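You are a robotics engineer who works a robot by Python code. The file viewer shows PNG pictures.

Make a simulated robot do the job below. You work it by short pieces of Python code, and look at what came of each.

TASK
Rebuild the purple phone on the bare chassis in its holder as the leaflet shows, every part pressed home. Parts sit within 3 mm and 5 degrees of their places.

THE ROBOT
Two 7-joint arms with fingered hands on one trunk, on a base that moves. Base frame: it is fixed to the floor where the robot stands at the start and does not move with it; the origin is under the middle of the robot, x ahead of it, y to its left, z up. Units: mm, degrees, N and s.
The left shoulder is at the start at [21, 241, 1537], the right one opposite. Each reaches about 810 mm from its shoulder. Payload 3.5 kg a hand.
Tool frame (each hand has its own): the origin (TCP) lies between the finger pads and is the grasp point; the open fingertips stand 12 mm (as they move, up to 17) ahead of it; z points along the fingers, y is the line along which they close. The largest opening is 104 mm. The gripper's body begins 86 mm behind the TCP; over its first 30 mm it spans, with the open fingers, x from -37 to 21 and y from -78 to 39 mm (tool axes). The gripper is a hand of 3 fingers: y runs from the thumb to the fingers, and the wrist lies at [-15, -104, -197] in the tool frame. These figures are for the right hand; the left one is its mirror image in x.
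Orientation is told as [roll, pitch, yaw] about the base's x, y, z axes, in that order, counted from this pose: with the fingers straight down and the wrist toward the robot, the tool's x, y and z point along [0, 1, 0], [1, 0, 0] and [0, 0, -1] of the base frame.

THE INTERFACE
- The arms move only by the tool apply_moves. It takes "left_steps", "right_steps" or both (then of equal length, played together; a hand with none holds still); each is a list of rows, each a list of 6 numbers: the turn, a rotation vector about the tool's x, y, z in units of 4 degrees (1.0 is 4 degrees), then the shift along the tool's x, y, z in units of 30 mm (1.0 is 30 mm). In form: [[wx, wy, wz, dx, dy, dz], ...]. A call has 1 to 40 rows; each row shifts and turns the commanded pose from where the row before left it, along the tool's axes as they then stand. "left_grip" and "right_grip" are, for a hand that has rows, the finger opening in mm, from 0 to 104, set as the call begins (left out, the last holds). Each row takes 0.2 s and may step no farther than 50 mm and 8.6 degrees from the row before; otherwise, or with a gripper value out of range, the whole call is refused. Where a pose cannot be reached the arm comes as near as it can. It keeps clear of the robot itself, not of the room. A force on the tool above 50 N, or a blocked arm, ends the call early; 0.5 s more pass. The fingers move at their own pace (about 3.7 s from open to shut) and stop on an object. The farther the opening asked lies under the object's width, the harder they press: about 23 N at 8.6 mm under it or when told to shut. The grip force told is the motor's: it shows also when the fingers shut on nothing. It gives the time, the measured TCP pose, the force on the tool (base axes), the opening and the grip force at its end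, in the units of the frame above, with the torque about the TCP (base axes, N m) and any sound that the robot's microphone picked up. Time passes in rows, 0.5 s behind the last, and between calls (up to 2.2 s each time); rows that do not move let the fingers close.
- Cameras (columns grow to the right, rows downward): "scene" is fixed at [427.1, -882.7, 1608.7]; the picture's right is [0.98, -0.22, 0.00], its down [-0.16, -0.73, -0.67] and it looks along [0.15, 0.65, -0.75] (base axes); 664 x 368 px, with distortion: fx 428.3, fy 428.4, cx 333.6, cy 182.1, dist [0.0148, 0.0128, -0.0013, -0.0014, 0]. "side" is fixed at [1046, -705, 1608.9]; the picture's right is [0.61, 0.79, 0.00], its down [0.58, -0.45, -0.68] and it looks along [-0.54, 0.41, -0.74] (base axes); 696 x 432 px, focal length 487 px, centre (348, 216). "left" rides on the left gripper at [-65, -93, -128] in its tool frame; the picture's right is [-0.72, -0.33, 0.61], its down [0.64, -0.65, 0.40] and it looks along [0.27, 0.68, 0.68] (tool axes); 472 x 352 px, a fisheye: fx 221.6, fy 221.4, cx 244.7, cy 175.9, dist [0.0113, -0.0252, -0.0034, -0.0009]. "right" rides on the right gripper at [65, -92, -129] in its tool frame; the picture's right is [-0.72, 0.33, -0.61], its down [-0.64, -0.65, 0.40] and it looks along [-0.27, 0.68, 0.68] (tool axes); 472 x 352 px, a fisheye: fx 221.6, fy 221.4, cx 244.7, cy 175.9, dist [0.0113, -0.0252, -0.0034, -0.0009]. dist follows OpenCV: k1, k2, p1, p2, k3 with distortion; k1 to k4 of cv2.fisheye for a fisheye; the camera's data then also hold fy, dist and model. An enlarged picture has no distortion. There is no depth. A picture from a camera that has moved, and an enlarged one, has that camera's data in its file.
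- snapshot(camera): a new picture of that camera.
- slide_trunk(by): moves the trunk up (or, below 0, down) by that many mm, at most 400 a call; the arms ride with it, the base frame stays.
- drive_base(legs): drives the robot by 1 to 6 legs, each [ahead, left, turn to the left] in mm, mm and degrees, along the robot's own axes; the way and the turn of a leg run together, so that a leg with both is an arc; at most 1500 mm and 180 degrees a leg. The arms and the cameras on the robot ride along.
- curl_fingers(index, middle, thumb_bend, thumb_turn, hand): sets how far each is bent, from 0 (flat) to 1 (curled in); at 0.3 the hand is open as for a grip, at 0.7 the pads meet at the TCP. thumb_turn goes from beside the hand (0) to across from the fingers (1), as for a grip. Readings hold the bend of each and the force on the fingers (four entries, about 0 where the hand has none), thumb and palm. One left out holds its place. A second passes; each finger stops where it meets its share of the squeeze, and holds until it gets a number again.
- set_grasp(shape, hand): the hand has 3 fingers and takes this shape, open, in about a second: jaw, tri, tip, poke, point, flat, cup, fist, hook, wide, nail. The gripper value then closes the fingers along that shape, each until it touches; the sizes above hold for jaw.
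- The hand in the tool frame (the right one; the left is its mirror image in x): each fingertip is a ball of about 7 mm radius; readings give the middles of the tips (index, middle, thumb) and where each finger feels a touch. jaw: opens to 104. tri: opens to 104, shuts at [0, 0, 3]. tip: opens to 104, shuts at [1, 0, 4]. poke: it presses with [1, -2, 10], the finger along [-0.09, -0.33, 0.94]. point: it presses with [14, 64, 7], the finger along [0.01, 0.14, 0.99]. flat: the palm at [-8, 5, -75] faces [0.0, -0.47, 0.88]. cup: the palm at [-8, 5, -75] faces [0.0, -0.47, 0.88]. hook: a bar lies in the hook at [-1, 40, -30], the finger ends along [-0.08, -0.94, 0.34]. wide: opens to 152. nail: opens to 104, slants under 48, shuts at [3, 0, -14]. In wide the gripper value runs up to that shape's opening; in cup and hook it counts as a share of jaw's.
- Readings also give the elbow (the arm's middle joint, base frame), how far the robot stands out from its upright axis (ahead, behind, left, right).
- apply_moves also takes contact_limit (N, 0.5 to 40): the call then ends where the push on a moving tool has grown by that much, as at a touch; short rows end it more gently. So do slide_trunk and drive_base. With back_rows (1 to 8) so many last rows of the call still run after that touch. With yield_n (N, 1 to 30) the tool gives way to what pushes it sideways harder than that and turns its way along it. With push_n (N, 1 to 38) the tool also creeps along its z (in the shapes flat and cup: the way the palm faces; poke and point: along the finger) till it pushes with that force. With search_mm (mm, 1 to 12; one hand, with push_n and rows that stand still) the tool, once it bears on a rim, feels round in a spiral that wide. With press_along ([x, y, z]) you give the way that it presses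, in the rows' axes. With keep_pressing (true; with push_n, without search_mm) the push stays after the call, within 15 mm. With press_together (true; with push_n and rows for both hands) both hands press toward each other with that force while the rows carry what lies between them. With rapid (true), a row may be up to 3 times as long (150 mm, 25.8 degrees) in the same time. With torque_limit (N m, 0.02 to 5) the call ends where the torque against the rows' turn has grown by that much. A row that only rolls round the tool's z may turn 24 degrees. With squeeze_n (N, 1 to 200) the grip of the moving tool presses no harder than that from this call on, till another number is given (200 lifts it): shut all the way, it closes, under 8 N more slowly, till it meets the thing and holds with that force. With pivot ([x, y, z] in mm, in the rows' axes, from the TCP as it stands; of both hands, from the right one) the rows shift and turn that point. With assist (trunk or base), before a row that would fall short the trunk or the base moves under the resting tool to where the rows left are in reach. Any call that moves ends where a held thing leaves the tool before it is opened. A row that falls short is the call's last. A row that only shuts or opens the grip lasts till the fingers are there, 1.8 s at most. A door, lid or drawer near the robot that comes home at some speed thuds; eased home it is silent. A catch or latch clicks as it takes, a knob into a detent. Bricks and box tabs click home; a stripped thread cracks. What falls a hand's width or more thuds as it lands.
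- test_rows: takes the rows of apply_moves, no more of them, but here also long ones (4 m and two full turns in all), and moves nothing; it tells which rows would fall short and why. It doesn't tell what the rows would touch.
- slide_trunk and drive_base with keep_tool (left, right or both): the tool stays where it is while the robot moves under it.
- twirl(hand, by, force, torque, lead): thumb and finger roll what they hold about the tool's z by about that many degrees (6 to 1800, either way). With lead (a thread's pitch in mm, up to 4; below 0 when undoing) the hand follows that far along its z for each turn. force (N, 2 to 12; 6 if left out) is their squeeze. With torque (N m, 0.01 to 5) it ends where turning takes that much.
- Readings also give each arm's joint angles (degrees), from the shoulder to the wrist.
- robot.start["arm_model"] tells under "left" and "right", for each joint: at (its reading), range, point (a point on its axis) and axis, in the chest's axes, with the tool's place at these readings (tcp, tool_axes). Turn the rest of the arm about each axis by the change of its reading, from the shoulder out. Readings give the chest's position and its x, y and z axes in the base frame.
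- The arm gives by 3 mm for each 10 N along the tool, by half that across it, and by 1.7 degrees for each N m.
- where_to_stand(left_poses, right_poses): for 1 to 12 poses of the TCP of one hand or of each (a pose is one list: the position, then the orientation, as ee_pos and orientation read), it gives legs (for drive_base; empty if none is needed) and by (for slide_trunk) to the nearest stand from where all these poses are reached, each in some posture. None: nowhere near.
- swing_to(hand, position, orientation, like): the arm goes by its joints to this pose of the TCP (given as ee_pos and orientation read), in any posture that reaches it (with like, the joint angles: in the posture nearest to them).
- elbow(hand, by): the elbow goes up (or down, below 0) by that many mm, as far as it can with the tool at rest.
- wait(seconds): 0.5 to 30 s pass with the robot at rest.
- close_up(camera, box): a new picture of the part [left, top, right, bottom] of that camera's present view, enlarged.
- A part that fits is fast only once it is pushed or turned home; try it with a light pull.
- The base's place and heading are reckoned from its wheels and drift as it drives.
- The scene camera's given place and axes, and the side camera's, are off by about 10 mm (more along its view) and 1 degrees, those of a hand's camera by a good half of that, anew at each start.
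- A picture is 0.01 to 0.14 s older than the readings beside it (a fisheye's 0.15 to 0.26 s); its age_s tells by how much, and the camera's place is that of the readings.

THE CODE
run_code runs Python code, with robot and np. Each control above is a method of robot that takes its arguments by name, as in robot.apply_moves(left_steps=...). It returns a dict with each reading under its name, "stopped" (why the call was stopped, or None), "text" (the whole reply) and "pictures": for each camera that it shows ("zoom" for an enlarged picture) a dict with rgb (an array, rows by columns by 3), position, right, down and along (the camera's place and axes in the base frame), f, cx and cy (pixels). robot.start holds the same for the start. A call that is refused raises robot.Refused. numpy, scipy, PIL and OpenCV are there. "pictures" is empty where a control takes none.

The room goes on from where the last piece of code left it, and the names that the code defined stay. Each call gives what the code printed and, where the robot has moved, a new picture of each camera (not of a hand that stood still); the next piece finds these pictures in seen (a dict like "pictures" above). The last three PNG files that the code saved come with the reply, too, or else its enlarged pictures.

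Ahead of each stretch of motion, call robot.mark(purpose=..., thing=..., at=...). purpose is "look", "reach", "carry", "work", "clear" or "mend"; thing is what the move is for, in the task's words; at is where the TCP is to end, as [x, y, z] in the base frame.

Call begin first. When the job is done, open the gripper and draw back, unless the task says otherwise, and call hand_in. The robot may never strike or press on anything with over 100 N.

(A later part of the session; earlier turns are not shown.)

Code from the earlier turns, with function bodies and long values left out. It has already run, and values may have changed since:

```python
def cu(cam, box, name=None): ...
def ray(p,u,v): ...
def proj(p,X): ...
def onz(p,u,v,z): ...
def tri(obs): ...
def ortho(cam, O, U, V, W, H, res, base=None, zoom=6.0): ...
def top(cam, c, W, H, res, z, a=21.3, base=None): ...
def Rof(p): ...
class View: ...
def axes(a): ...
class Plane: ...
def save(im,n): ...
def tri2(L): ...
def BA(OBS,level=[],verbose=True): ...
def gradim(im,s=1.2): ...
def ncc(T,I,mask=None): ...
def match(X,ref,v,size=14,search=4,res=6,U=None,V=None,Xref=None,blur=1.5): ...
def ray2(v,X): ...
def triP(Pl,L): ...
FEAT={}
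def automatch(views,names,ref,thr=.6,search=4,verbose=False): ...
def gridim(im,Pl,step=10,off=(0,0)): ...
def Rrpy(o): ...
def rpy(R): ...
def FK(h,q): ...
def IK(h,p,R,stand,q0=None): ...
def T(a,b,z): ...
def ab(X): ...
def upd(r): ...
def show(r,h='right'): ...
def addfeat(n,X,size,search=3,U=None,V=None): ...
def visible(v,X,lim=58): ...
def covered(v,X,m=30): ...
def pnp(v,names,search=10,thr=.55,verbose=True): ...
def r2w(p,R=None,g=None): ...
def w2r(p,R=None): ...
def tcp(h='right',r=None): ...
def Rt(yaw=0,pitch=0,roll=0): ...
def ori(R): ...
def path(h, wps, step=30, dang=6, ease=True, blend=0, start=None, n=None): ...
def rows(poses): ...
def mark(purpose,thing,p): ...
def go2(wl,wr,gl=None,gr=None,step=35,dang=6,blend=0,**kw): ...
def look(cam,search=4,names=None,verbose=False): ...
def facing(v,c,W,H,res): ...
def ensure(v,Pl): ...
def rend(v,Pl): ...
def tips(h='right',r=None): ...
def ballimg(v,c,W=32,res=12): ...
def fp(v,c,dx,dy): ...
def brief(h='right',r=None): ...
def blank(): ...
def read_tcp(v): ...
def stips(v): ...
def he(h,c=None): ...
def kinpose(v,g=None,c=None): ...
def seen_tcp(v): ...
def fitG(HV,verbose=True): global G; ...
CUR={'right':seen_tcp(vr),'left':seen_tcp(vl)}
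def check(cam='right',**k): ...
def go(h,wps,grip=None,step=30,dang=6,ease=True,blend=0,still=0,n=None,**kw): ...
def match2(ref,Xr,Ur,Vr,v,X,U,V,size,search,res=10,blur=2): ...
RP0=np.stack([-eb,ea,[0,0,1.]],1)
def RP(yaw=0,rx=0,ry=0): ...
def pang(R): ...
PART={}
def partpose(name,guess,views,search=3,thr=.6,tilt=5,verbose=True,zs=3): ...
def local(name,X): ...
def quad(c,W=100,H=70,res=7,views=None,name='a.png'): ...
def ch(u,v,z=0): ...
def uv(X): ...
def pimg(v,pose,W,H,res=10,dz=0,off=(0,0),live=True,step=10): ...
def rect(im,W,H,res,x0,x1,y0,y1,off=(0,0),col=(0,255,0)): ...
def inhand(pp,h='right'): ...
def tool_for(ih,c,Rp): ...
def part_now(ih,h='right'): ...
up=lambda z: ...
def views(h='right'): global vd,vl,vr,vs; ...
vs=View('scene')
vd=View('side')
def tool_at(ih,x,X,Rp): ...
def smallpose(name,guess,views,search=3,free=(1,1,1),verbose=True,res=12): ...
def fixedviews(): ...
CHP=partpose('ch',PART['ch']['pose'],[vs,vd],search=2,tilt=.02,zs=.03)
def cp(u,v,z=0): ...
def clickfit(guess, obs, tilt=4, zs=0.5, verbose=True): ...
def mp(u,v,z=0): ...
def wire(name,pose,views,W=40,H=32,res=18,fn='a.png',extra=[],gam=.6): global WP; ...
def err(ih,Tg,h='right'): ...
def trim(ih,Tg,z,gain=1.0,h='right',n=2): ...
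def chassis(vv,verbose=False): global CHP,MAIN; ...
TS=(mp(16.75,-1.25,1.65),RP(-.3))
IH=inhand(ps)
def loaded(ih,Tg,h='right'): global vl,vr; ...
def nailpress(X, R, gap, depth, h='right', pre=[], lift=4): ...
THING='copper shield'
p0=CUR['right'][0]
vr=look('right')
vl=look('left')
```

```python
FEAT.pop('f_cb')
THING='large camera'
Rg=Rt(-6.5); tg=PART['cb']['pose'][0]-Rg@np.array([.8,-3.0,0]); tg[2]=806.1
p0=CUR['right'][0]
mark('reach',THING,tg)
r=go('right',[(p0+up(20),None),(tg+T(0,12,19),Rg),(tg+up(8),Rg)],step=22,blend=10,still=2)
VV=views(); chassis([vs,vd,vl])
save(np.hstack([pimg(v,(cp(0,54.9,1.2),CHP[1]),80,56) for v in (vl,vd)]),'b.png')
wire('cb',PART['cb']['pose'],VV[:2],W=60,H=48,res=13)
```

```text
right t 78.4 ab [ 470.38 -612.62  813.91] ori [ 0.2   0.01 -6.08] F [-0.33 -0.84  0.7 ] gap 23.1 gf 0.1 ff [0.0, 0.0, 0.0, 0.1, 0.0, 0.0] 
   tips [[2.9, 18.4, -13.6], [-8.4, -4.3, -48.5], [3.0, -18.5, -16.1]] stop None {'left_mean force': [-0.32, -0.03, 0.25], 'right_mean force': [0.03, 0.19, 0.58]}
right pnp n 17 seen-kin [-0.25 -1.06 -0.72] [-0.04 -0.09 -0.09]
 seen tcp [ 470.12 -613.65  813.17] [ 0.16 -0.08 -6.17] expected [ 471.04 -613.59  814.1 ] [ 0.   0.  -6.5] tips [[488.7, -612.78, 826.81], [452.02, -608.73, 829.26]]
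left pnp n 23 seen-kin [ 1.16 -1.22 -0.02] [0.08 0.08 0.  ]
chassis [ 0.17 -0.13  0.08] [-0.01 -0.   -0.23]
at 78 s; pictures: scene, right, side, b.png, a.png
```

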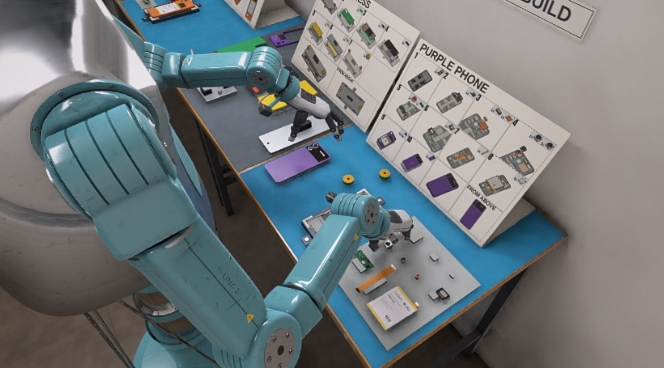

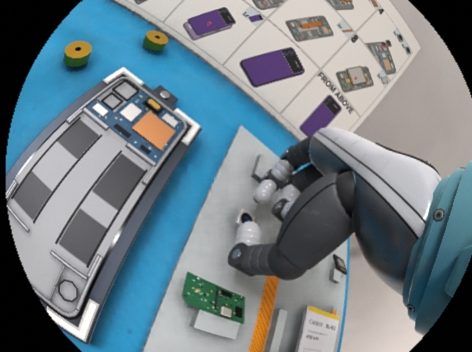

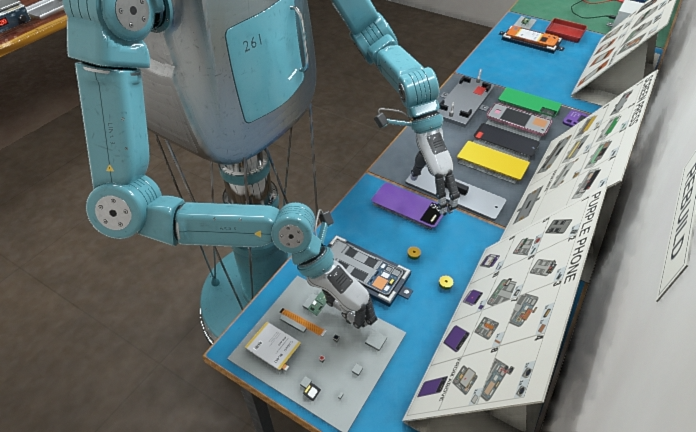

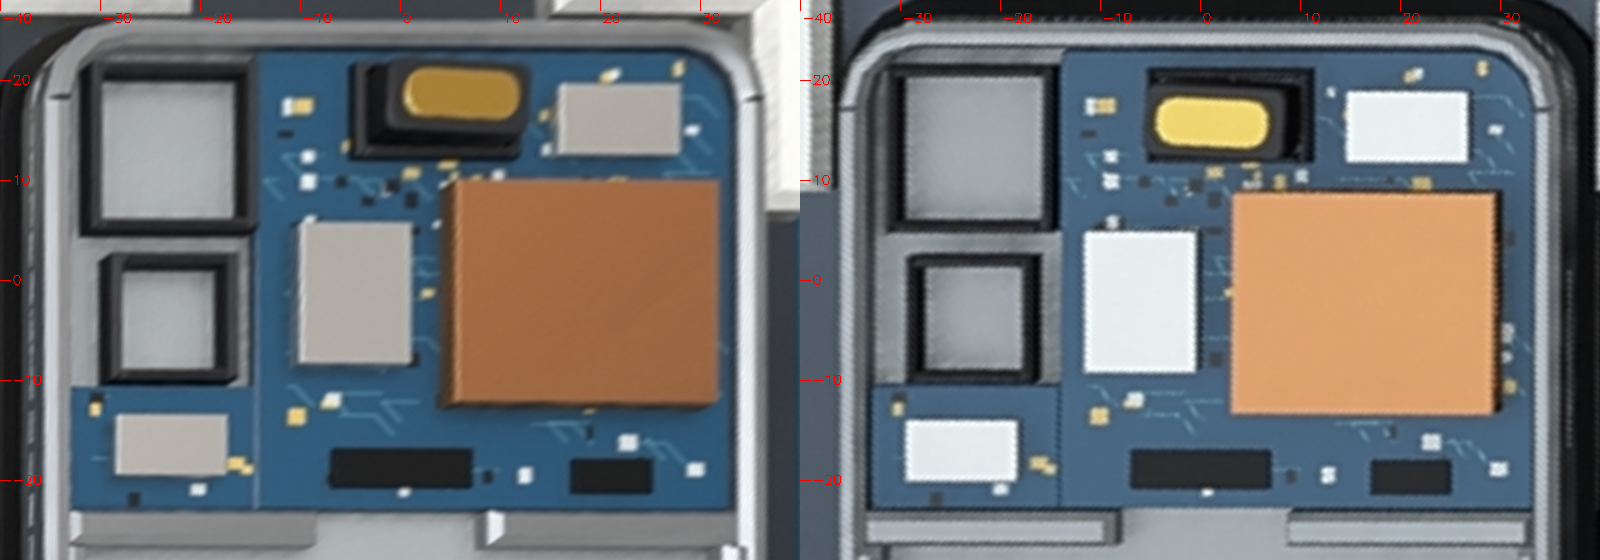

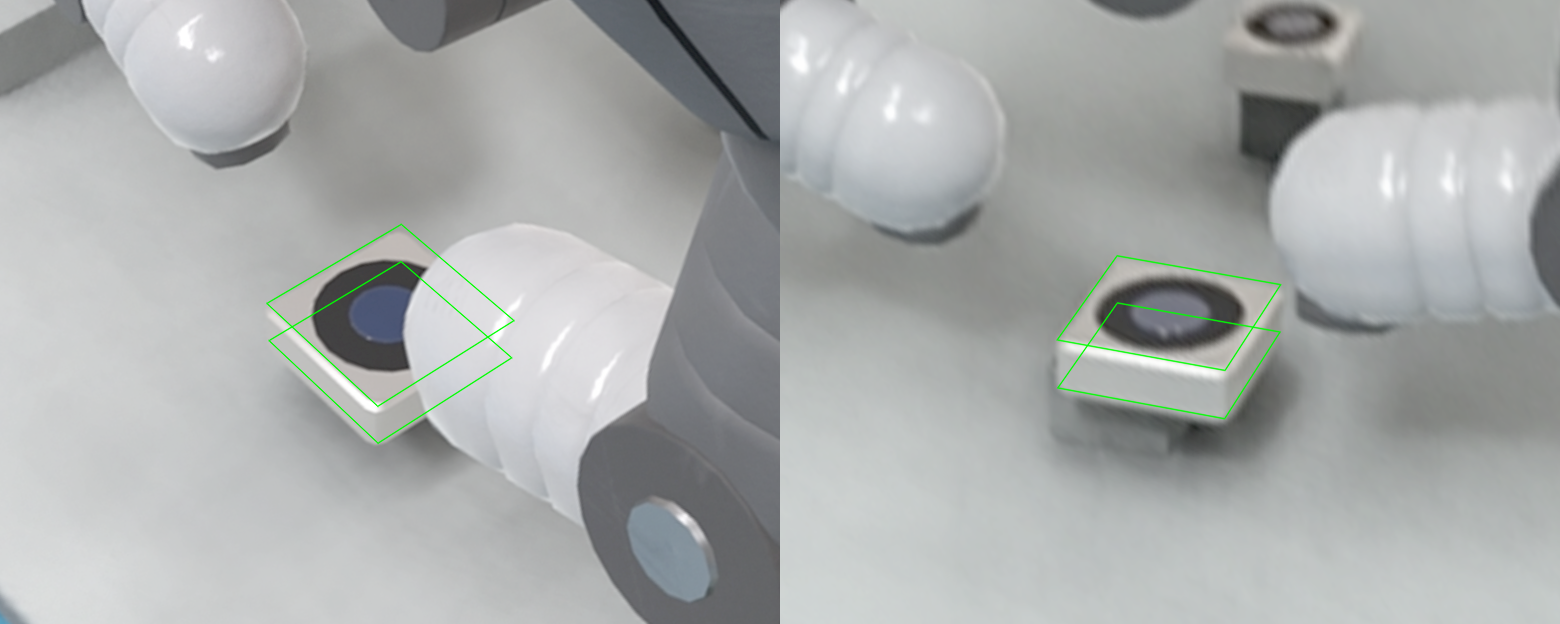

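```python
PART['cb']['dim']=(13.5,13.5,4.7); PART['cs']['dim']=(9.3,9.3,4.6); PART['mot']['dim']=(9,9,3.2)
def pinch(tg,Rg,sq=3,tol=.6,h='right',still=5):
    r=go(h,[(tg,Rg)],n=3,still=1)
    v=check(h); d=tg-CUR[h][0]
    if abs(d[2])<tol and np.linalg.norm(d[:2])<1: r=go(h,[],grip=0,still=still,squeeze_n=sq)
    else: r=go(h,[(CUR[h][0]+d*.9,None)],n=1,grip=0,still=still,squeeze_n=sq)
tg[2]=805.8
pinch(tg,Rg)
VV=views()
pc=smallpose('cb',PART['cb']['pose'],VV[:2],free=(0,0,0))
wire('cb',pc,VV[:2],W=36,H=32,res=21)
```

```text
right t 79.3 ab [ 472.79 -615.02  806.81] ori [-0.   -0.09 -6.68] F [-0.8   0.42 -0.3 ] gap 23.1 gf 0.1 ff [0.0, 0.0, 0.1, 0.1, 0.0, 0.0] 
   tips [[2.9, 18.4, -13.6], [-8.4, -4.3, -48.5], [3.0, -18.5, -16.1]] stop None {}
right pnp n 17 seen-kin [-0.3   0.93 -0.37] [ 0.1  -0.01  0.17]
 seen tcp [ 472.56 -614.13  806.39] [ 0.1  -0.09 -6.51] expected [ 471.04 -613.59  805.8 ] [ 0.   0.  -6.5] tips [[491.14, -613.36, 820.03], [454.49, -609.08, 822.47]]
right t 80.7 ab [ 470.56 -613.    805.51] ori [-0.   -0.09 -6.58] F [-0.04 -0.09  0.4 ] gap 8.4 gf 3.2 ff [3.0, 0.1, 0.0, 0.0, 3.7, 0.0] 
   tips [[2.6, 9.9, -12.9], [-8.9, -4.9, -52.0], [3.2, -14.2, -14.7]] stop None {'left_mean force': [0.05, -0.08, -0.09], 'right_mean force': [0.12, 0.03, 0.31], 'right_touch': [[-0.9, 4.8, -7.2], None, [1.8, -8.9, -8.1]]}
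right pnp n 17 seen-kin [ 0.83 -0.79 -0.11] [ 0.12  0.02 -0.14]
 seen tcp [ 471.32 -613.71  805.36] [ 0.11 -0.06 -6.72] expected [ 471.2  -613.64  805.86] [ 0.1  -0.09 -6.51] tips [[481.44, -612.3, 818.27], [457.58, -608.89, 820.05]]
left pnp n 22 seen-kin [ 1.28 -1.28 -0.1 ] [0.08 0.1  0.  ]
  right 0.46  left 0.47 -> cb ab [ 468.8  -611.67  814.8 ] uv [113.15  38.19  -0.74] angles [ 0.   0.  -2.3] score 0.45
at 81 s; pictures: scene, right, side, a.png
```

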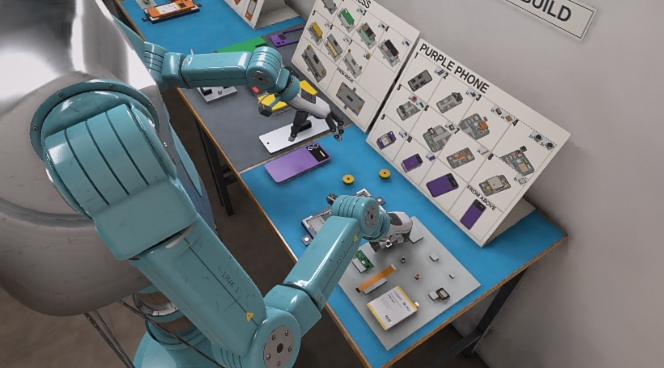

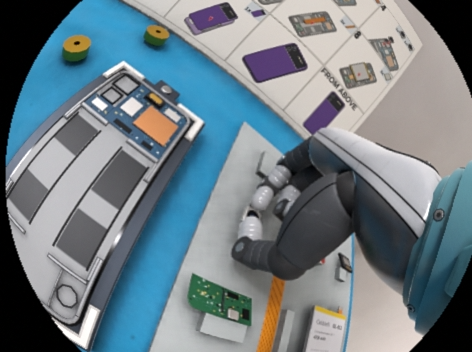

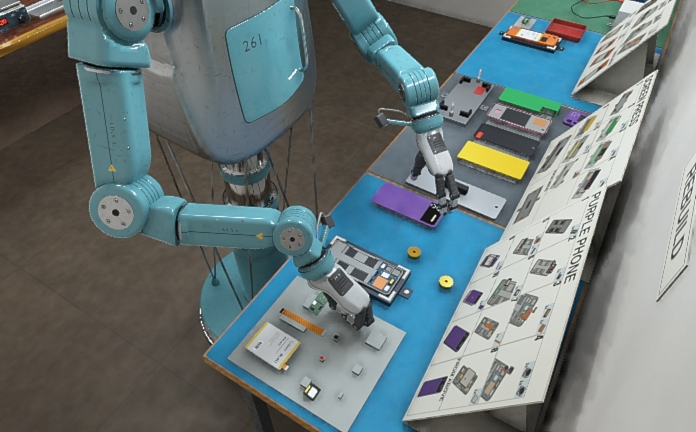

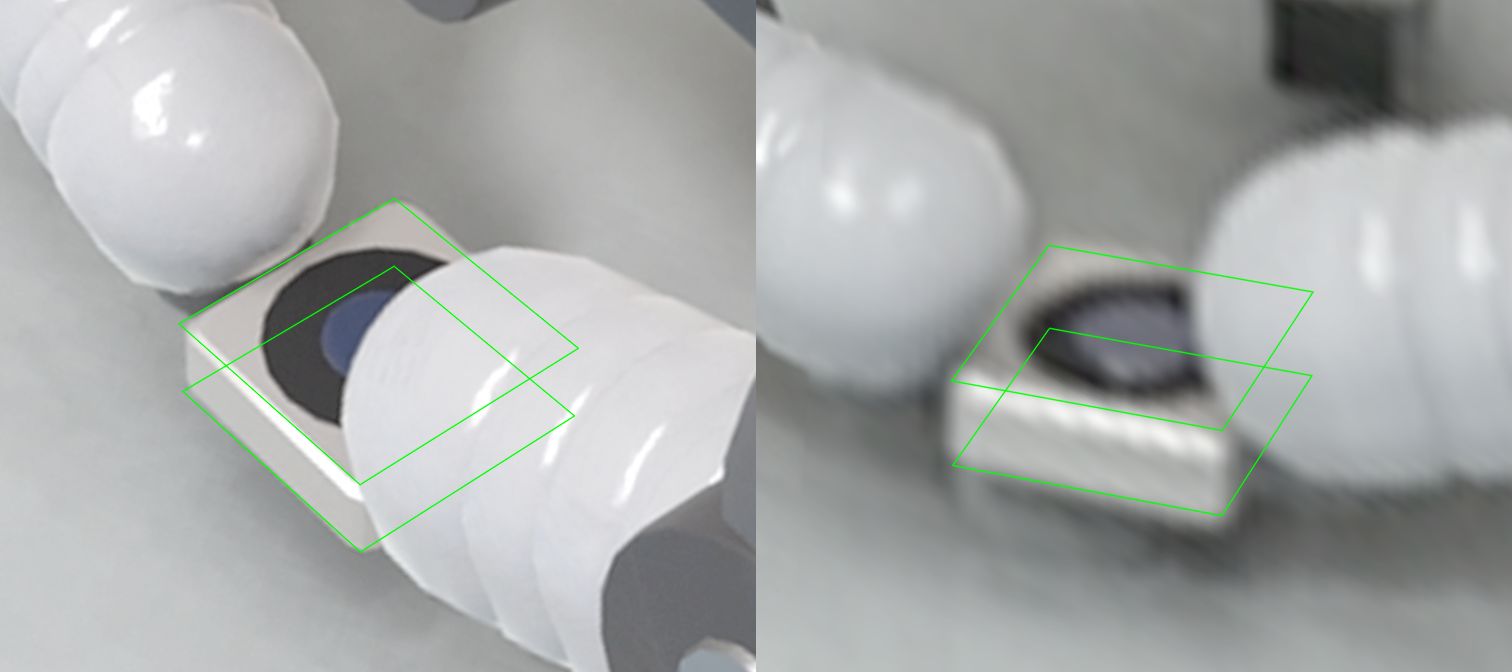

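```python
pc=clickfit((pc[0]-up(.5),pc[1]),[(vr,WP[0],(184,393),(-6.75,6.75,-4.7)),(vr,WP[0],(361,555),(-6.75,-6.75,-4.7)),(vr,WP[0],(402,195),(6.75,6.75,-.3)),(vl,WP[1],(945-756,470),(-6.75,6.75,-4.7)),(vl,WP[1],(1226-756,530),(-6.75,-6.75,-4.7))])
IH=inhand(pc)
TC=(cp(-23.05,68.05,4.7),CHP[1])
pt,Rt_=tool_for(IH,TC[0]+up(6),TC[1]); print(ab(pt),ori(Rt_))
mark('carry',THING,pt-up(6))
p0=CUR['right'][0]
r=go('right',[(p0+up(22),None),(pt+T(0,-12,9),Rt_),(pt,Rt_)],step=22,blend=12,still=2)
VV=views(); err(IH,TC)
wire('cb',part_now(IH),VV[:2],W=36,H=32,res=21)
```

```text
fit ab [ 468.87 -611.83  814.41] angles [ 1.96 -3.07 -2.73] res [ 0.15 -0.1   0.09  0.14 -0.22  0.13  0.27 -0.06 -0.35 -0.09]
[ 500.84 -477.17  817.09] [ 3.04  2.12 -4.22]
right t 83.7 ab [ 500.27 -478.22  817.8 ] ori [ 2.8   2.41 -4.08] F [ 1.47  0.18 -1.3 ] gap 7.8 gf 2.1 ff [3.9, 0.1, 0.0, 0.0, 3.9, 0.1] 
   tips [[2.6, 9.9, -12.9], [-9.5, -4.6, -52.9], [3.2, -14.2, -14.7]] stop None {'left_mean force': [-0.52, -0.25, 0.19], 'right_mean force': [0.01, 0.52, -0.27], 'right_touch': [[-1.0, 4.6, -6.9], None, [-0.8, -9.1, -6.1]]}
right pnp n 16 seen-kin [-1.71  0.97 -1.09] [-0.27 -0.45 -0.11]
 seen tcp [ 498.64 -477.28  816.66] [ 2.56  1.94 -4.19] expected [ 500.84 -477.17  817.09] [ 3.04  2.12 -4.22] tips [[509.09, -476.02, 829.32], [485.17, -473.74, 831.96]]
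left pnp n 22 seen-kin [ 1.02 -1.22  0.06] [0.09 0.06 0.01]
  off (u,v,z) [ 0.03 -2.23  5.55] ang [ 0.14 -0.49 -0.19]
at 84 s; pictures: scene, right, side, a.png
```

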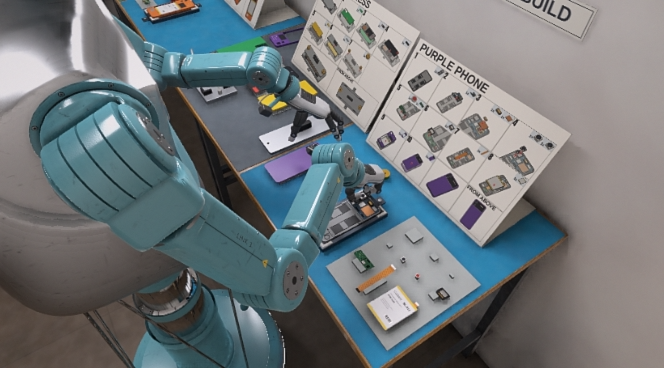

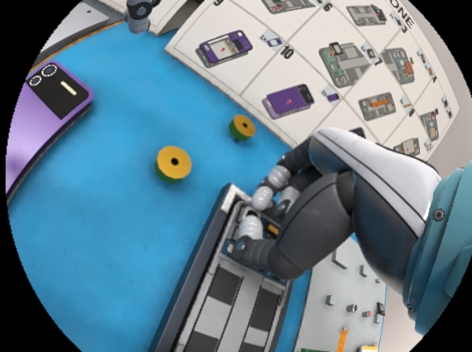

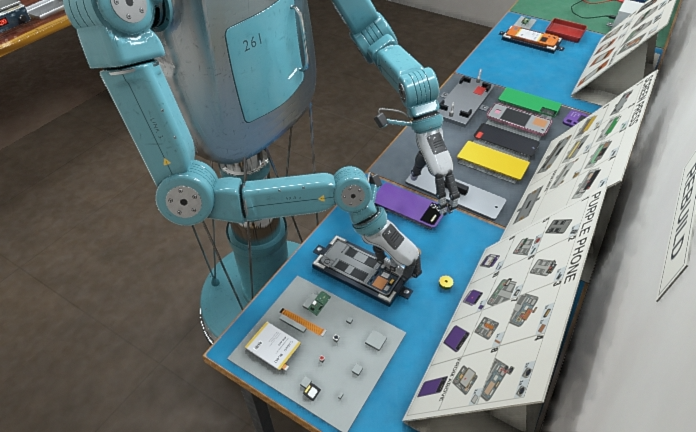

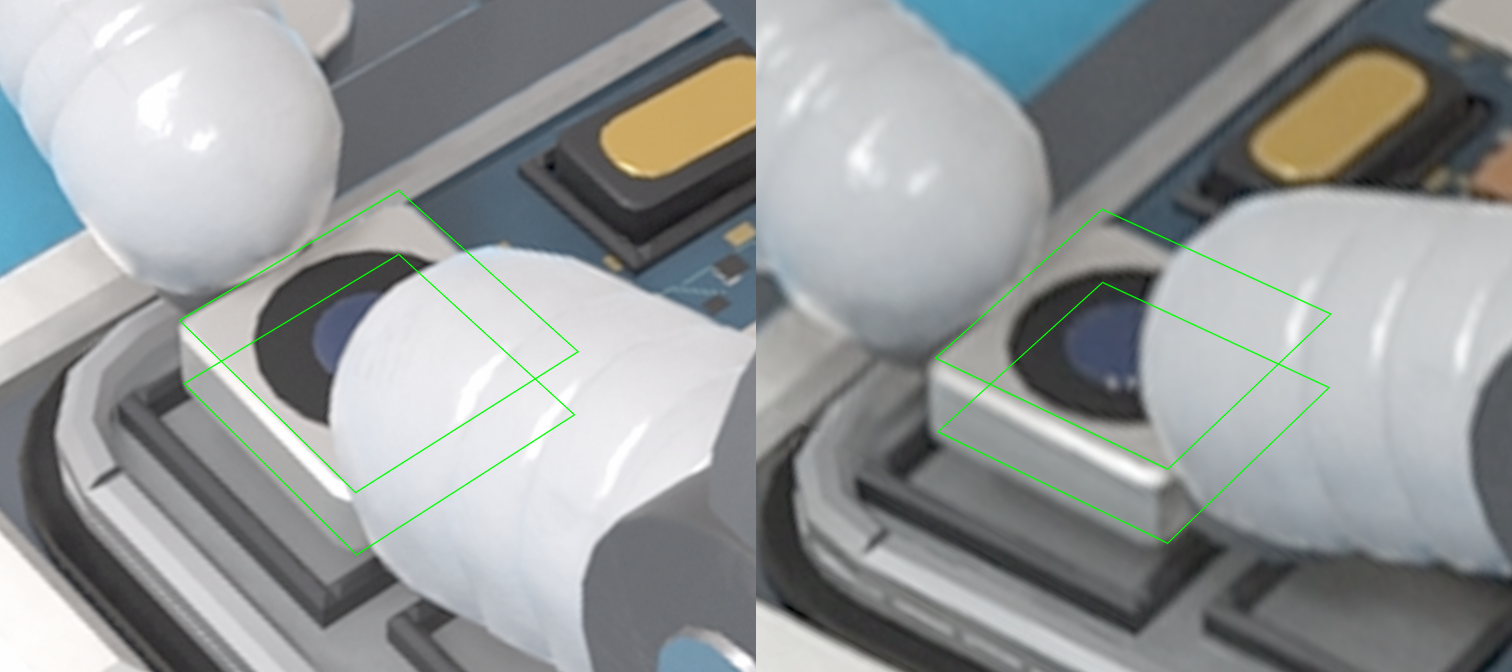

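```python
c,R=part_now(IH); IH=inhand((c+T(.1,.3,-.2),R))
c,R=part_now(IH); d=TC[0]+up(2.2)-c-T(.8,.5,0)
r=go('right',[(CUR['right'][0]+d,None)],n=3,still=2); vr=check(); err(IH,TC); vl=look('left')
wire('cb',part_now(IH),[vr,vl],W=36,H=32,res=21,extra=[TC])
```

```text
right t 84.9 ab [ 502.36 -477.19  814.7 ] ori [ 2.8   2.41 -4.08] F [ 0.63 -0.03  1.3 ] gap 7.6 gf 3.2 ff [4.0, 0.1, 0.0, 0.0, 4.3, 0.0] 
   tips [[2.6, 9.9, -12.9], [-9.5, -4.6, -52.9], [3.2, -14.2, -14.7]] stop None {'left_mean force': [0.33, -0.09, -0.01], 'right_mean force': [-0.15, 0.16, 1.1], 'right_touch': [[-1.1, 4.7, -6.6], None, [-0.4, -9.1, -7.0]]}
right pnp n 15 seen-kin [-1.3  -0.33 -0.98] [-0.02 -0.03 -0.1 ]
 seen tcp [ 501.03 -477.5   813.72] [ 2.78  2.38 -4.17] expected [ 499.96 -478.05  813.51] [ 2.56  1.94 -4.19] tips [[511.58, -476.29, 826.31], [487.68, -474.03, 829.14]]
  off (u,v,z) [-0.01  0.33  2.44] ang [-0.29 -0.24 -0.18]
left pnp n 22 seen-kin [ 1.11 -1.25 -0.01] [ 0.07  0.07 -0.  ]
at 85 s; pictures: scene, right, side, a.png
```

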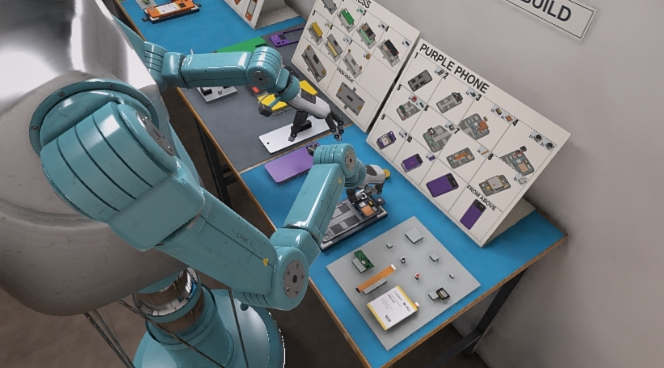

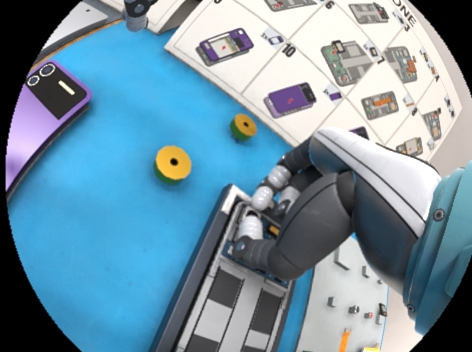

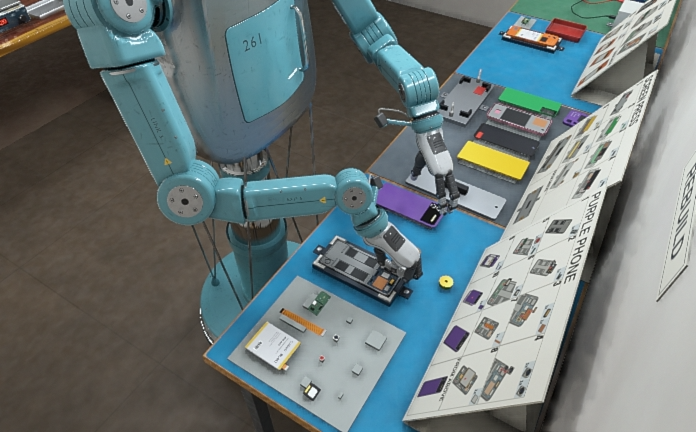

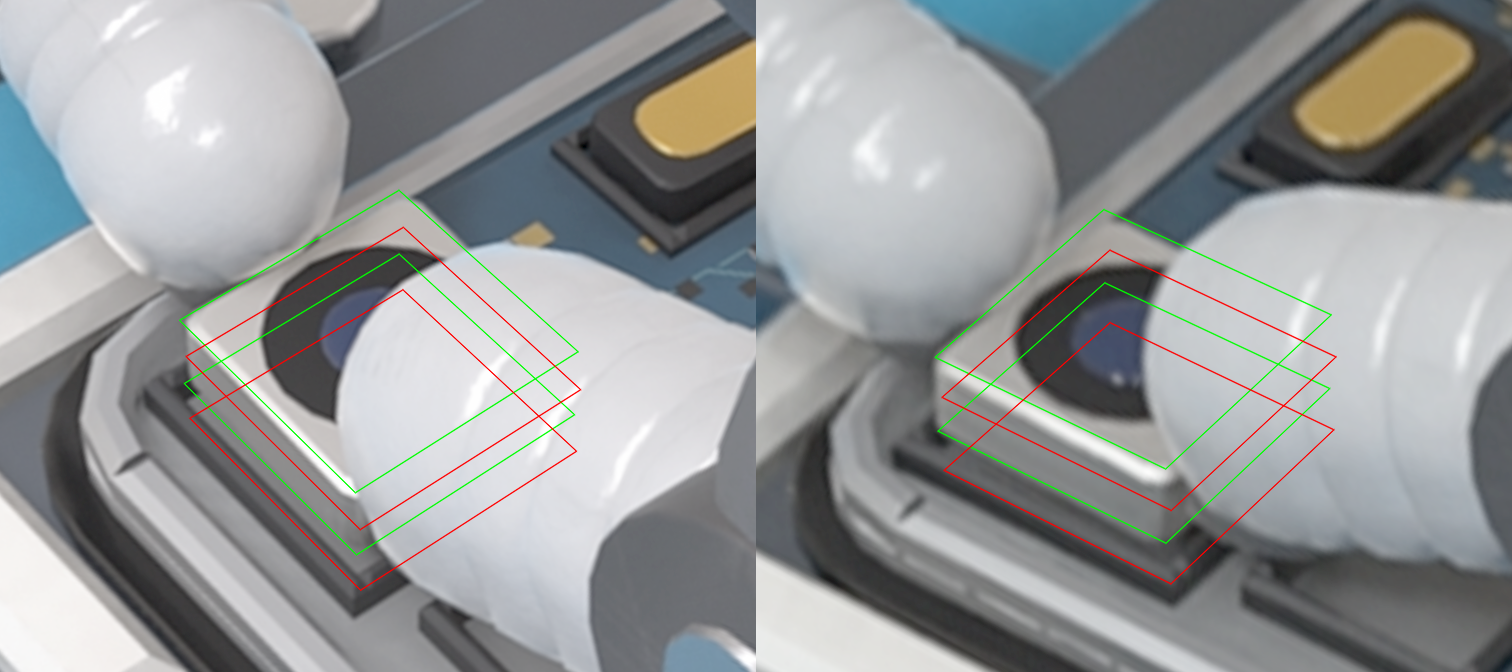

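```python
mark('work',THING,CUR['right'][0]-up(2.4))
r=go('right',[(CUR['right'][0]+T(-.4,0,-4.8),None)],n=5,still=2)
wire('cb',loaded(IH,TC),[vr,vl],W=36,H=32,res=21,extra=[TC])
```

```text
right t 86.3 ab [ 501.34 -477.34  810.4 ] ori [ 3.    2.11 -4.08] F [-1.96  0.76  8.2 ] gap 8.4 gf 2.8 ff [8.9, 0.1, 0.0, 0.1, 7.1, 0.0] 
   tips [[2.6, 9.9, -12.9], [-9.5, -4.6, -52.9], [3.9, -14.9, -14.8]] stop None {'left_mean force': [-0.18, 0.03, -0.18], 'right_mean force': [-1.99, -0.52, 7.13], 'right_touch': [[2.7, 7.9, -7.1], None, [-0.4, -9.1, -6.6]], 'heard': 'snap'}
right pnp n 15 seen-kin [-0.23 -0.08  1.61] [-0.04 -0.03 -0.06]
left pnp n 23 seen-kin [ 1.09 -1.19  0.05] [-0.01  0.1   0.01]
off [-0.07  0.35  0.73] [ 0.03 -0.09 -0.14]
at 86 s; pictures: scene, side, a.png
```

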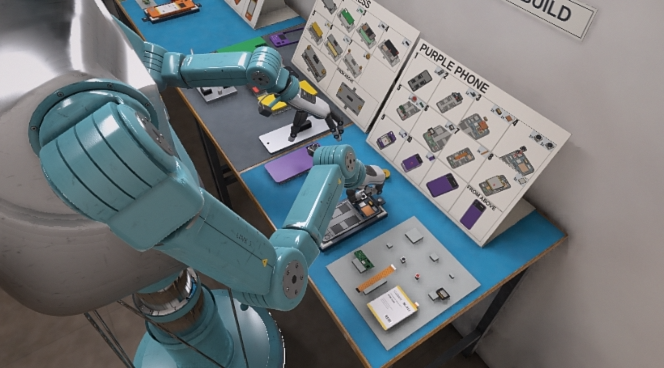

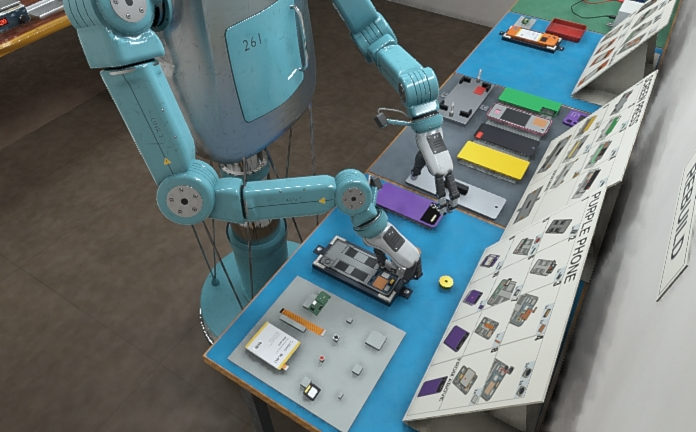

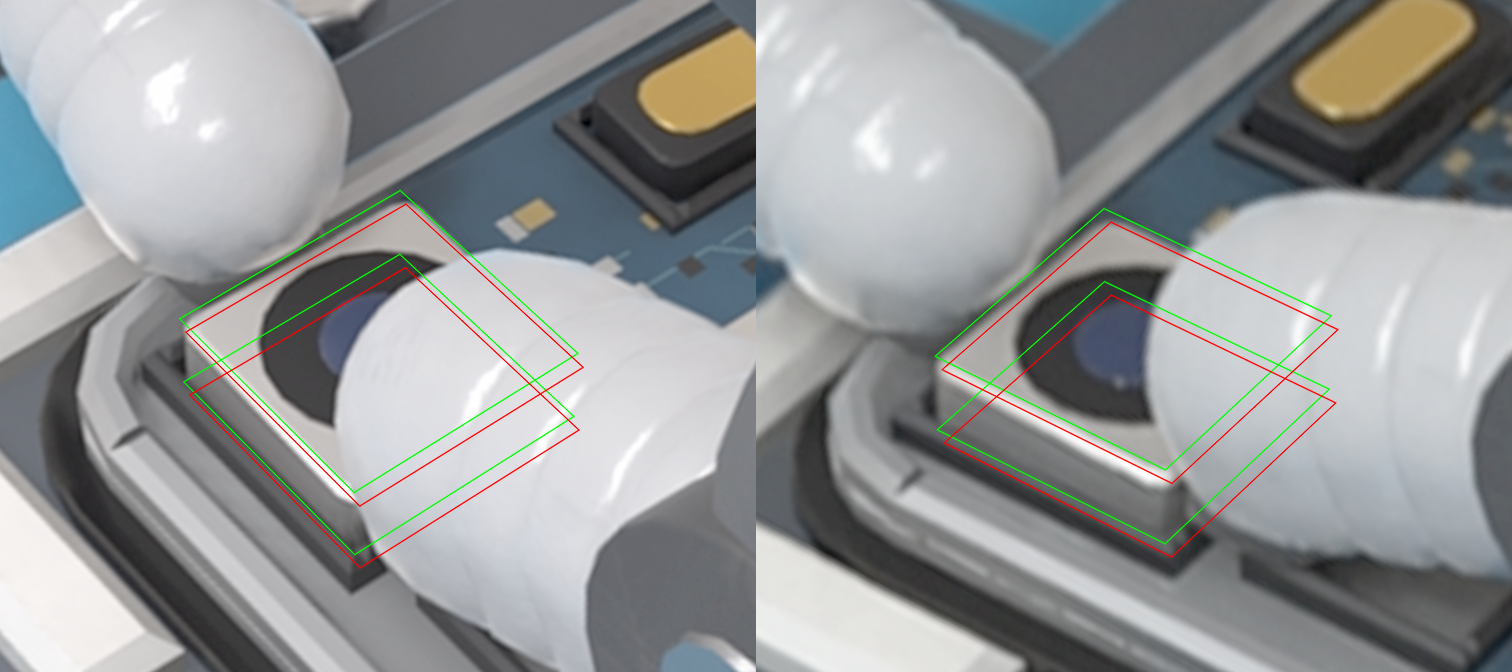

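```python
FEAT.pop('f_cs')
p0=CUR['right'][0]
mark('clear',THING,p0+up(20))
r=go('right',[(p0+up(3.5),None)],n=2,grip=19)
THING='small camera'
Rg=Rt(-6); tg=PART['cs']['pose'][0]-Rg@np.array([.8,-2.9,0]); tg[2]=806.0
mark('reach',THING,tg)
r=go('right',[(p0+up(20),None),(tg+T(2,14,19),Rg),(tg+up(8),Rg)],step=30,blend=12,still=2)
VV=views(); chassis([vs,vd,vl])
pcb=smallpose('cb',TC,VV[1:],free=(1,1,0)); print(CHP[1].T@(pcb[0]-CHP[0]))
pinch(tg+T(-.4,0,-.3),Rg)
VV=views()
wire('cs',PART['cs']['pose'],VV[:2],W=30,H=26,res=25)
```

```text
right t 87.2 ab [ 501.52 -478.58  811.9 ] ori [ 2.8   2.41 -4.08] F [-0.26 -0.11  1.4 ] gap 15.5 gf 0.2 ff [0.1, 0.0, 0.0, 0.1, 0.1, 0.0] 
   tips [[3.0, 12.3, -14.1], [-9.5, -4.6, -52.9], [3.6, -17.9, -13.8]] stop None {}
right t 89.9 ab [ 475.57 -663.74  813.81] ori [ 0.1   0.01 -5.58] F [-0.08  0.35 -0.3 ] gap 19.5 gf 0.0 ff [0.0, 0.0, 0.0, 0.1, 0.1, 0.1] 
   tips [[3.2, 17.2, -14.2], [-9.8, -4.9, -48.2], [1.6, -17.8, -15.0]] stop None {'left_mean force': [0.23, 0.2, -0.19], 'right_mean force': [-0.19, -0.03, 0.08]}
right pnp n 12 seen-kin [ 0.91 -0.68 -1.22] [-0.08 -0.06 -0.2 ]
 seen tcp [ 476.41 -664.36  812.6 ] [ 0.03 -0.05 -5.78] expected [ 475.06 -662.79  814.  ] [ 0.  0. -6.] tips [[493.83, -662.91, 826.82], [458.85, -660.98, 827.59]]
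left pnp n 21 seen-kin [ 1.2  -1.22 -0.05] [0.08 0.08 0.01]
chassis [0.21 0.31 0.07] [-0.02 -0.01 -0.25]
  left 0.96  scene 0.97  side 0.98 -> cb ab [ 499.07 -476.09  820.28] uv [-22.43  68.46   4.74] angles [-0.11 -0.32 -0.23] score 0.97
[-22.93  68.05   4.69]
right t 90.9 ab [ 475.38 -661.96  805.22] ori [-0.    0.01 -6.18] F [ 0.09 -0.04  0.1 ] gap 19.5 gf 0.0 ff [0.0, 0.0, 0.0, 0.0, 0.1, 0.0] 
   tips [[3.2, 17.2, -14.2], [-9.8, -4.9, -48.2], [1.6, -17.8, -15.0]] stop None {}
right pnp n 11 seen-kin [-0.48 -0.91  1.19] [ 0.03 -0.1  -0.03]
 seen tcp [ 474.92 -662.85  806.35] [ 0.04 -0.09 -6.2 ] expected [ 474.66 -662.79  805.7 ] [ 0.  0. -6.] tips [[492.34, -661.53, 820.58], [457.37, -659.34, 821.33]]
right t 93.1 ab [ 475.36 -661.73  805.62] ori [ 0.1   0.01 -6.18] F [-1.04  0.08  1.  ] gap 4.1 gf 3.1 ff [3.3, 0.0, 0.0, 0.0, 3.5, 0.0] 
   tips [[3.0, 8.0, -12.9], [-8.6, -4.3, -52.9], [1.9, -13.1, -14.6]] stop None {'left_mean force': [-0.09, -0.03, 0.13], 'right_mean force': [0.44, 0.08, 1.02], 'right_touch': [[-1.9, 2.5, -7.0], None, [0.0, -7.3, -7.6]]}
right pnp n 11 seen-kin [-0.7  -0.36 -0.07] [-0.03 -0.07 -0.08]
 seen tcp [ 474.64 -662.07  805.53] [ 0.07 -0.06 -6.26] expected [ 474.68 -662.8   805.77] [ 0.04 -0.09 -6.2 ] tips [[482.91, -659.98, 818.44], [461.81, -658.77, 820.12]]
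left pnp n 22 seen-kin [ 1.15 -1.26 -0.07] [0.08 0.07 0.01]
at 93 s; pictures: scene, right, side, a.png
```

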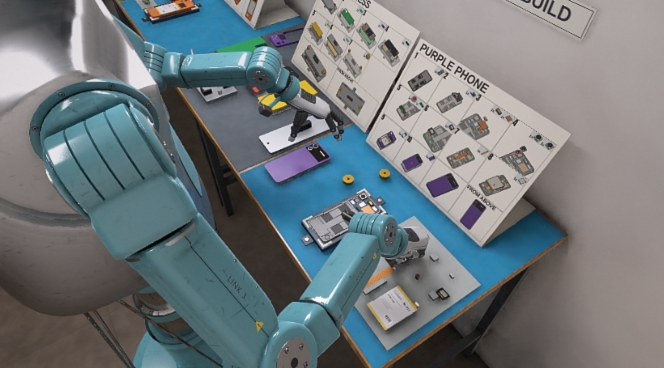

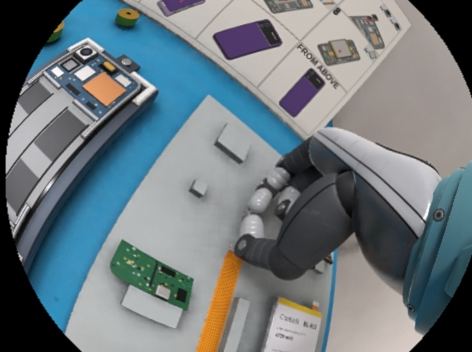

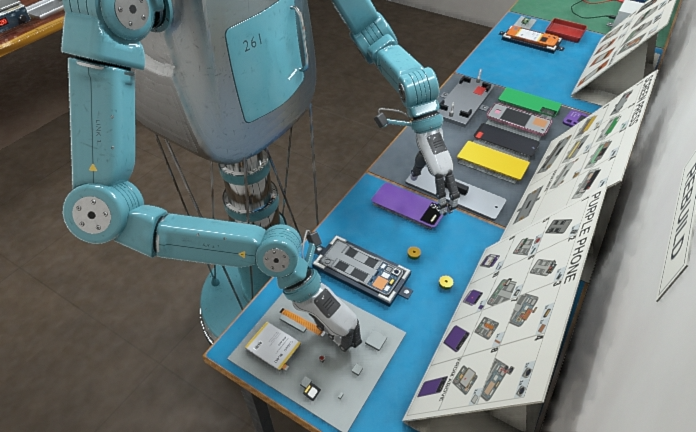

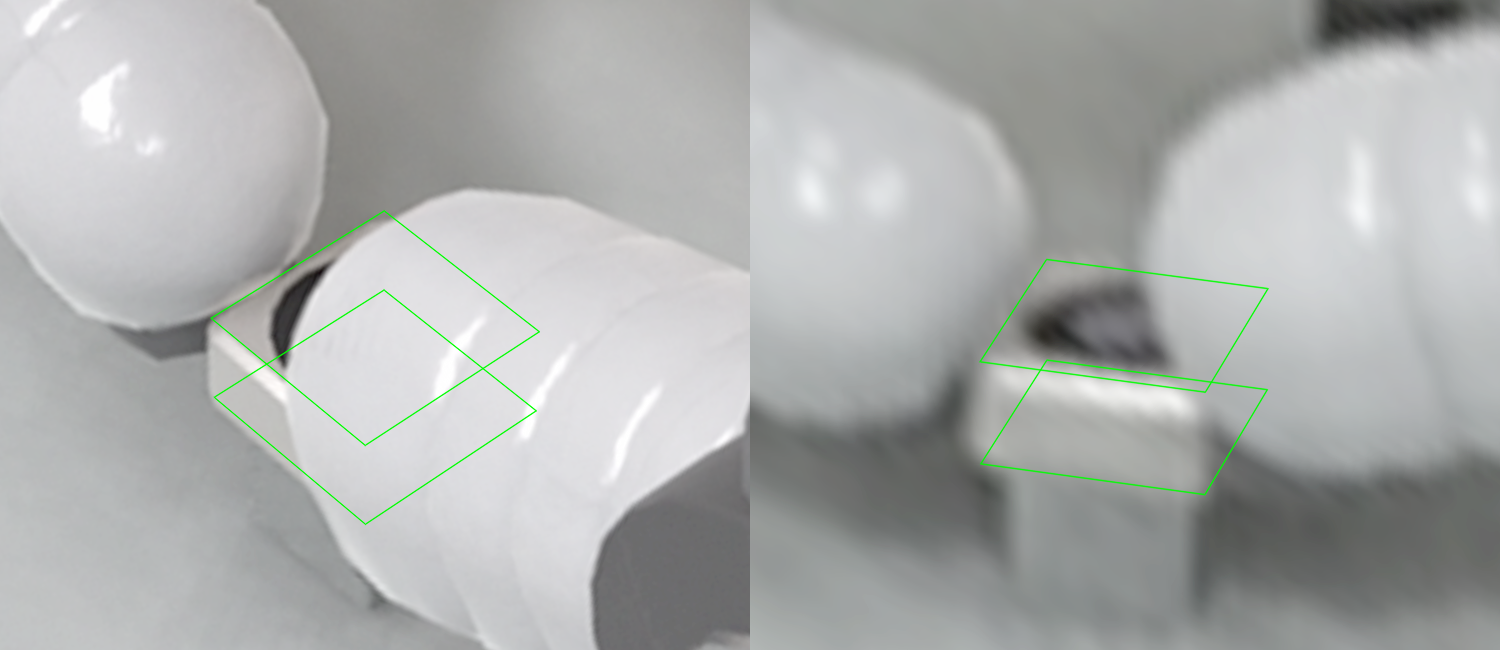

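```python
IH=inhand((PART['cs']['pose'][0]+T(.3,.1,0),RP(-1.2,1.5,0)))
TC=(cp(-23.05,51.1,4.6),CHP[1])
pt,Rt_=tool_for(IH,TC[0]+up(7),TC[1]); print(ab(pt),ori(Rt_))
mark('carry',THING,pt-up(6))
p0=CUR['right'][0]
r=go('right',[(p0+up(22),None),(pt+T(0,-14,9),Rt_),(pt+T(1,1,0),Rt_)],step=25,blend=12,still=2)
VV=views(); err(IH,TC)
wire('cs',part_now(IH),VV[:2],W=30,H=26,res=25)
```

```text
[ 483.98 -476.34  818.51] [-0.07  1.45 -5.31]
right t 96.2 ab [ 484.66 -475.11  818.2 ] ori [-0.    1.11 -5.18] F [-0.62  0.35  0.4 ] gap 3.8 gf 3.0 ff [2.9, 0.1, 0.1, 0.1, 2.9, 0.0] 
   tips [[3.0, 8.0, -12.9], [-8.6, -4.3, -52.9], [1.9, -13.1, -14.6]] stop None {'left_mean force': [0.0, 0.11, 0.33], 'right_mean force': [-0.2, 0.17, 0.15], 'right_touch': [[-1.0, 2.4, -7.2], None, [-0.8, -8.3, -7.5]]}
right pnp n 16 seen-kin [-0.55  0.26 -0.29] [-0.07 -0.06 -0.24]
 seen tcp [ 484.03 -474.78  817.92] [-0.07  1.05 -5.42] expected [ 484.98 -475.34  818.51] [-0.07  1.45 -5.31] tips [[492.51, -472.56, 830.67], [471.43, -471.66, 832.76]]
left pnp n 19 seen-kin [ 1.21 -1.35 -0.16] [0.09 0.04 0.01]
  off (u,v,z) [-1.57 -0.02  6.4 ] ang [ 0.38 -0.04 -0.36]
at 96 s; pictures: scene, right, side, a.png
```

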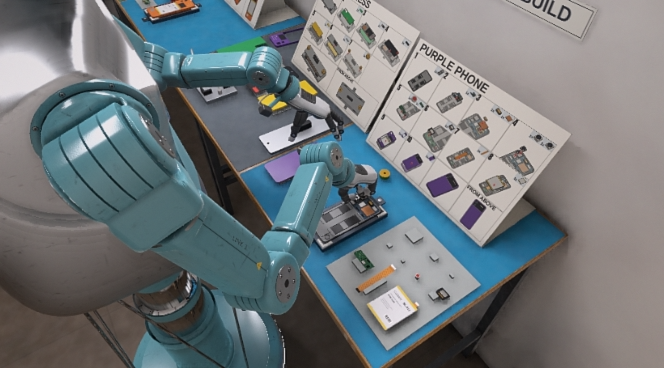

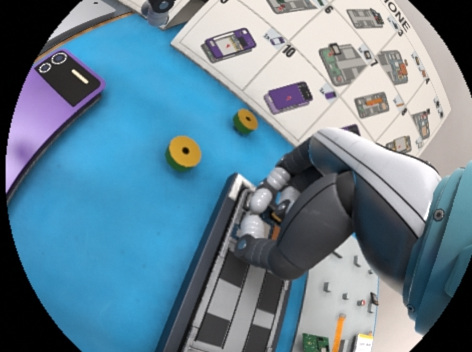

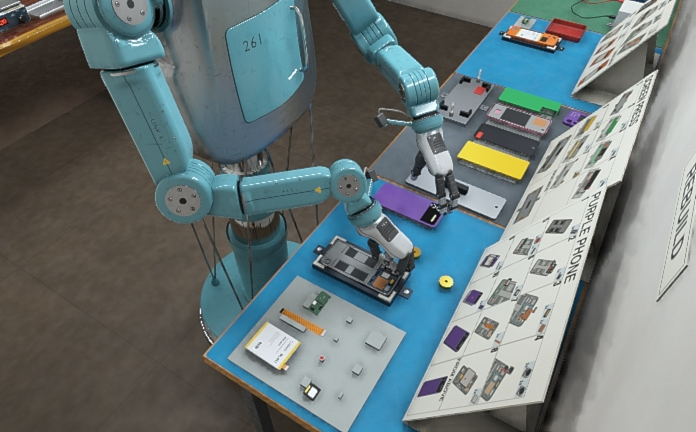

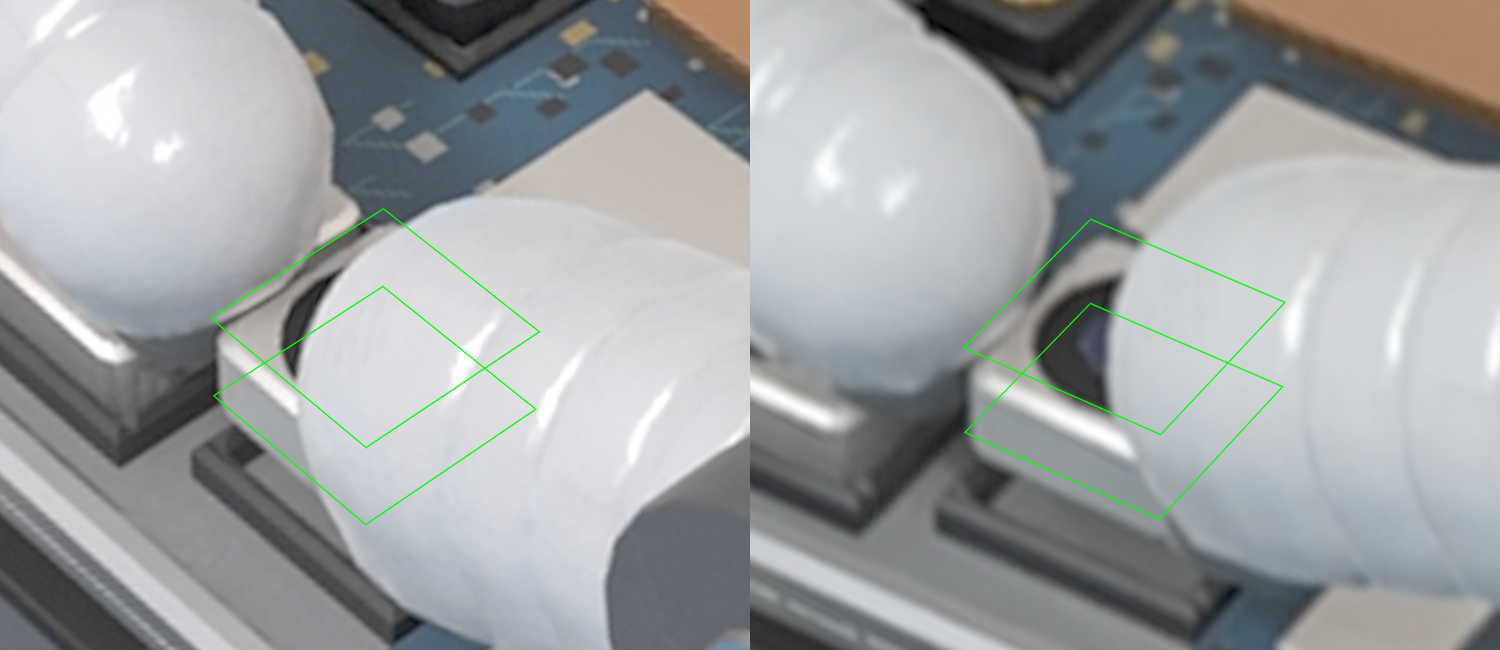

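```python
c,R=part_now(IH); IH=inhand((c+T(-.05,0,-.55),R))
c,R=part_now(IH); d=TC[0]+up(2.2)-c-T(.6,.3,0)
r=go('right',[(CUR['right'][0]+d,None)],n=3,still=2); vr=check(); err(IH,TC); vl=look('left')
wire('cs',part_now(IH),[vr,vl],W=30,H=26,res=25,extra=[TC])
```

```text
right t 97.3 ab [ 483.16 -476.25  814.6 ] ori [-0.    1.11 -5.28] F [-0.36  0.46  1.1 ] gap 3.8 gf 3.0 ff [4.6, 0.0, 0.0, 0.0, 3.2, 0.0] 
   tips [[4.4, 8.4, -13.4], [-8.6, -4.3, -52.9], [1.9, -13.1, -14.6]] stop None {'left_mean force': [0.29, -0.08, 0.16], 'right_mean force': [0.39, 0.29, 1.22], 'right_touch': [[1.0, 5.4, -6.8], None, [0.4, -7.9, -6.8]]}
right pnp n 14 seen-kin [-0.81 -0.59  0.75] [-0.04 -0.04 -0.12]
 seen tcp [ 482.31 -476.8   815.35] [-0.04  1.06 -5.4 ] expected [ 483.49 -476.65  814.27] [-0.07  1.05 -5.42] tips [[491.34, -473.23, 828.59], [469.72, -473.7, 830.19]]
  off (u,v,z) [ 0.46 -1.78  3.28] ang [ 0.37 -0.01 -0.33]
left pnp n 19 seen-kin [ 1.12 -1.25 -0.12] [0.08 0.03 0.02]
at 97 s; pictures: scene, side, a.png
```

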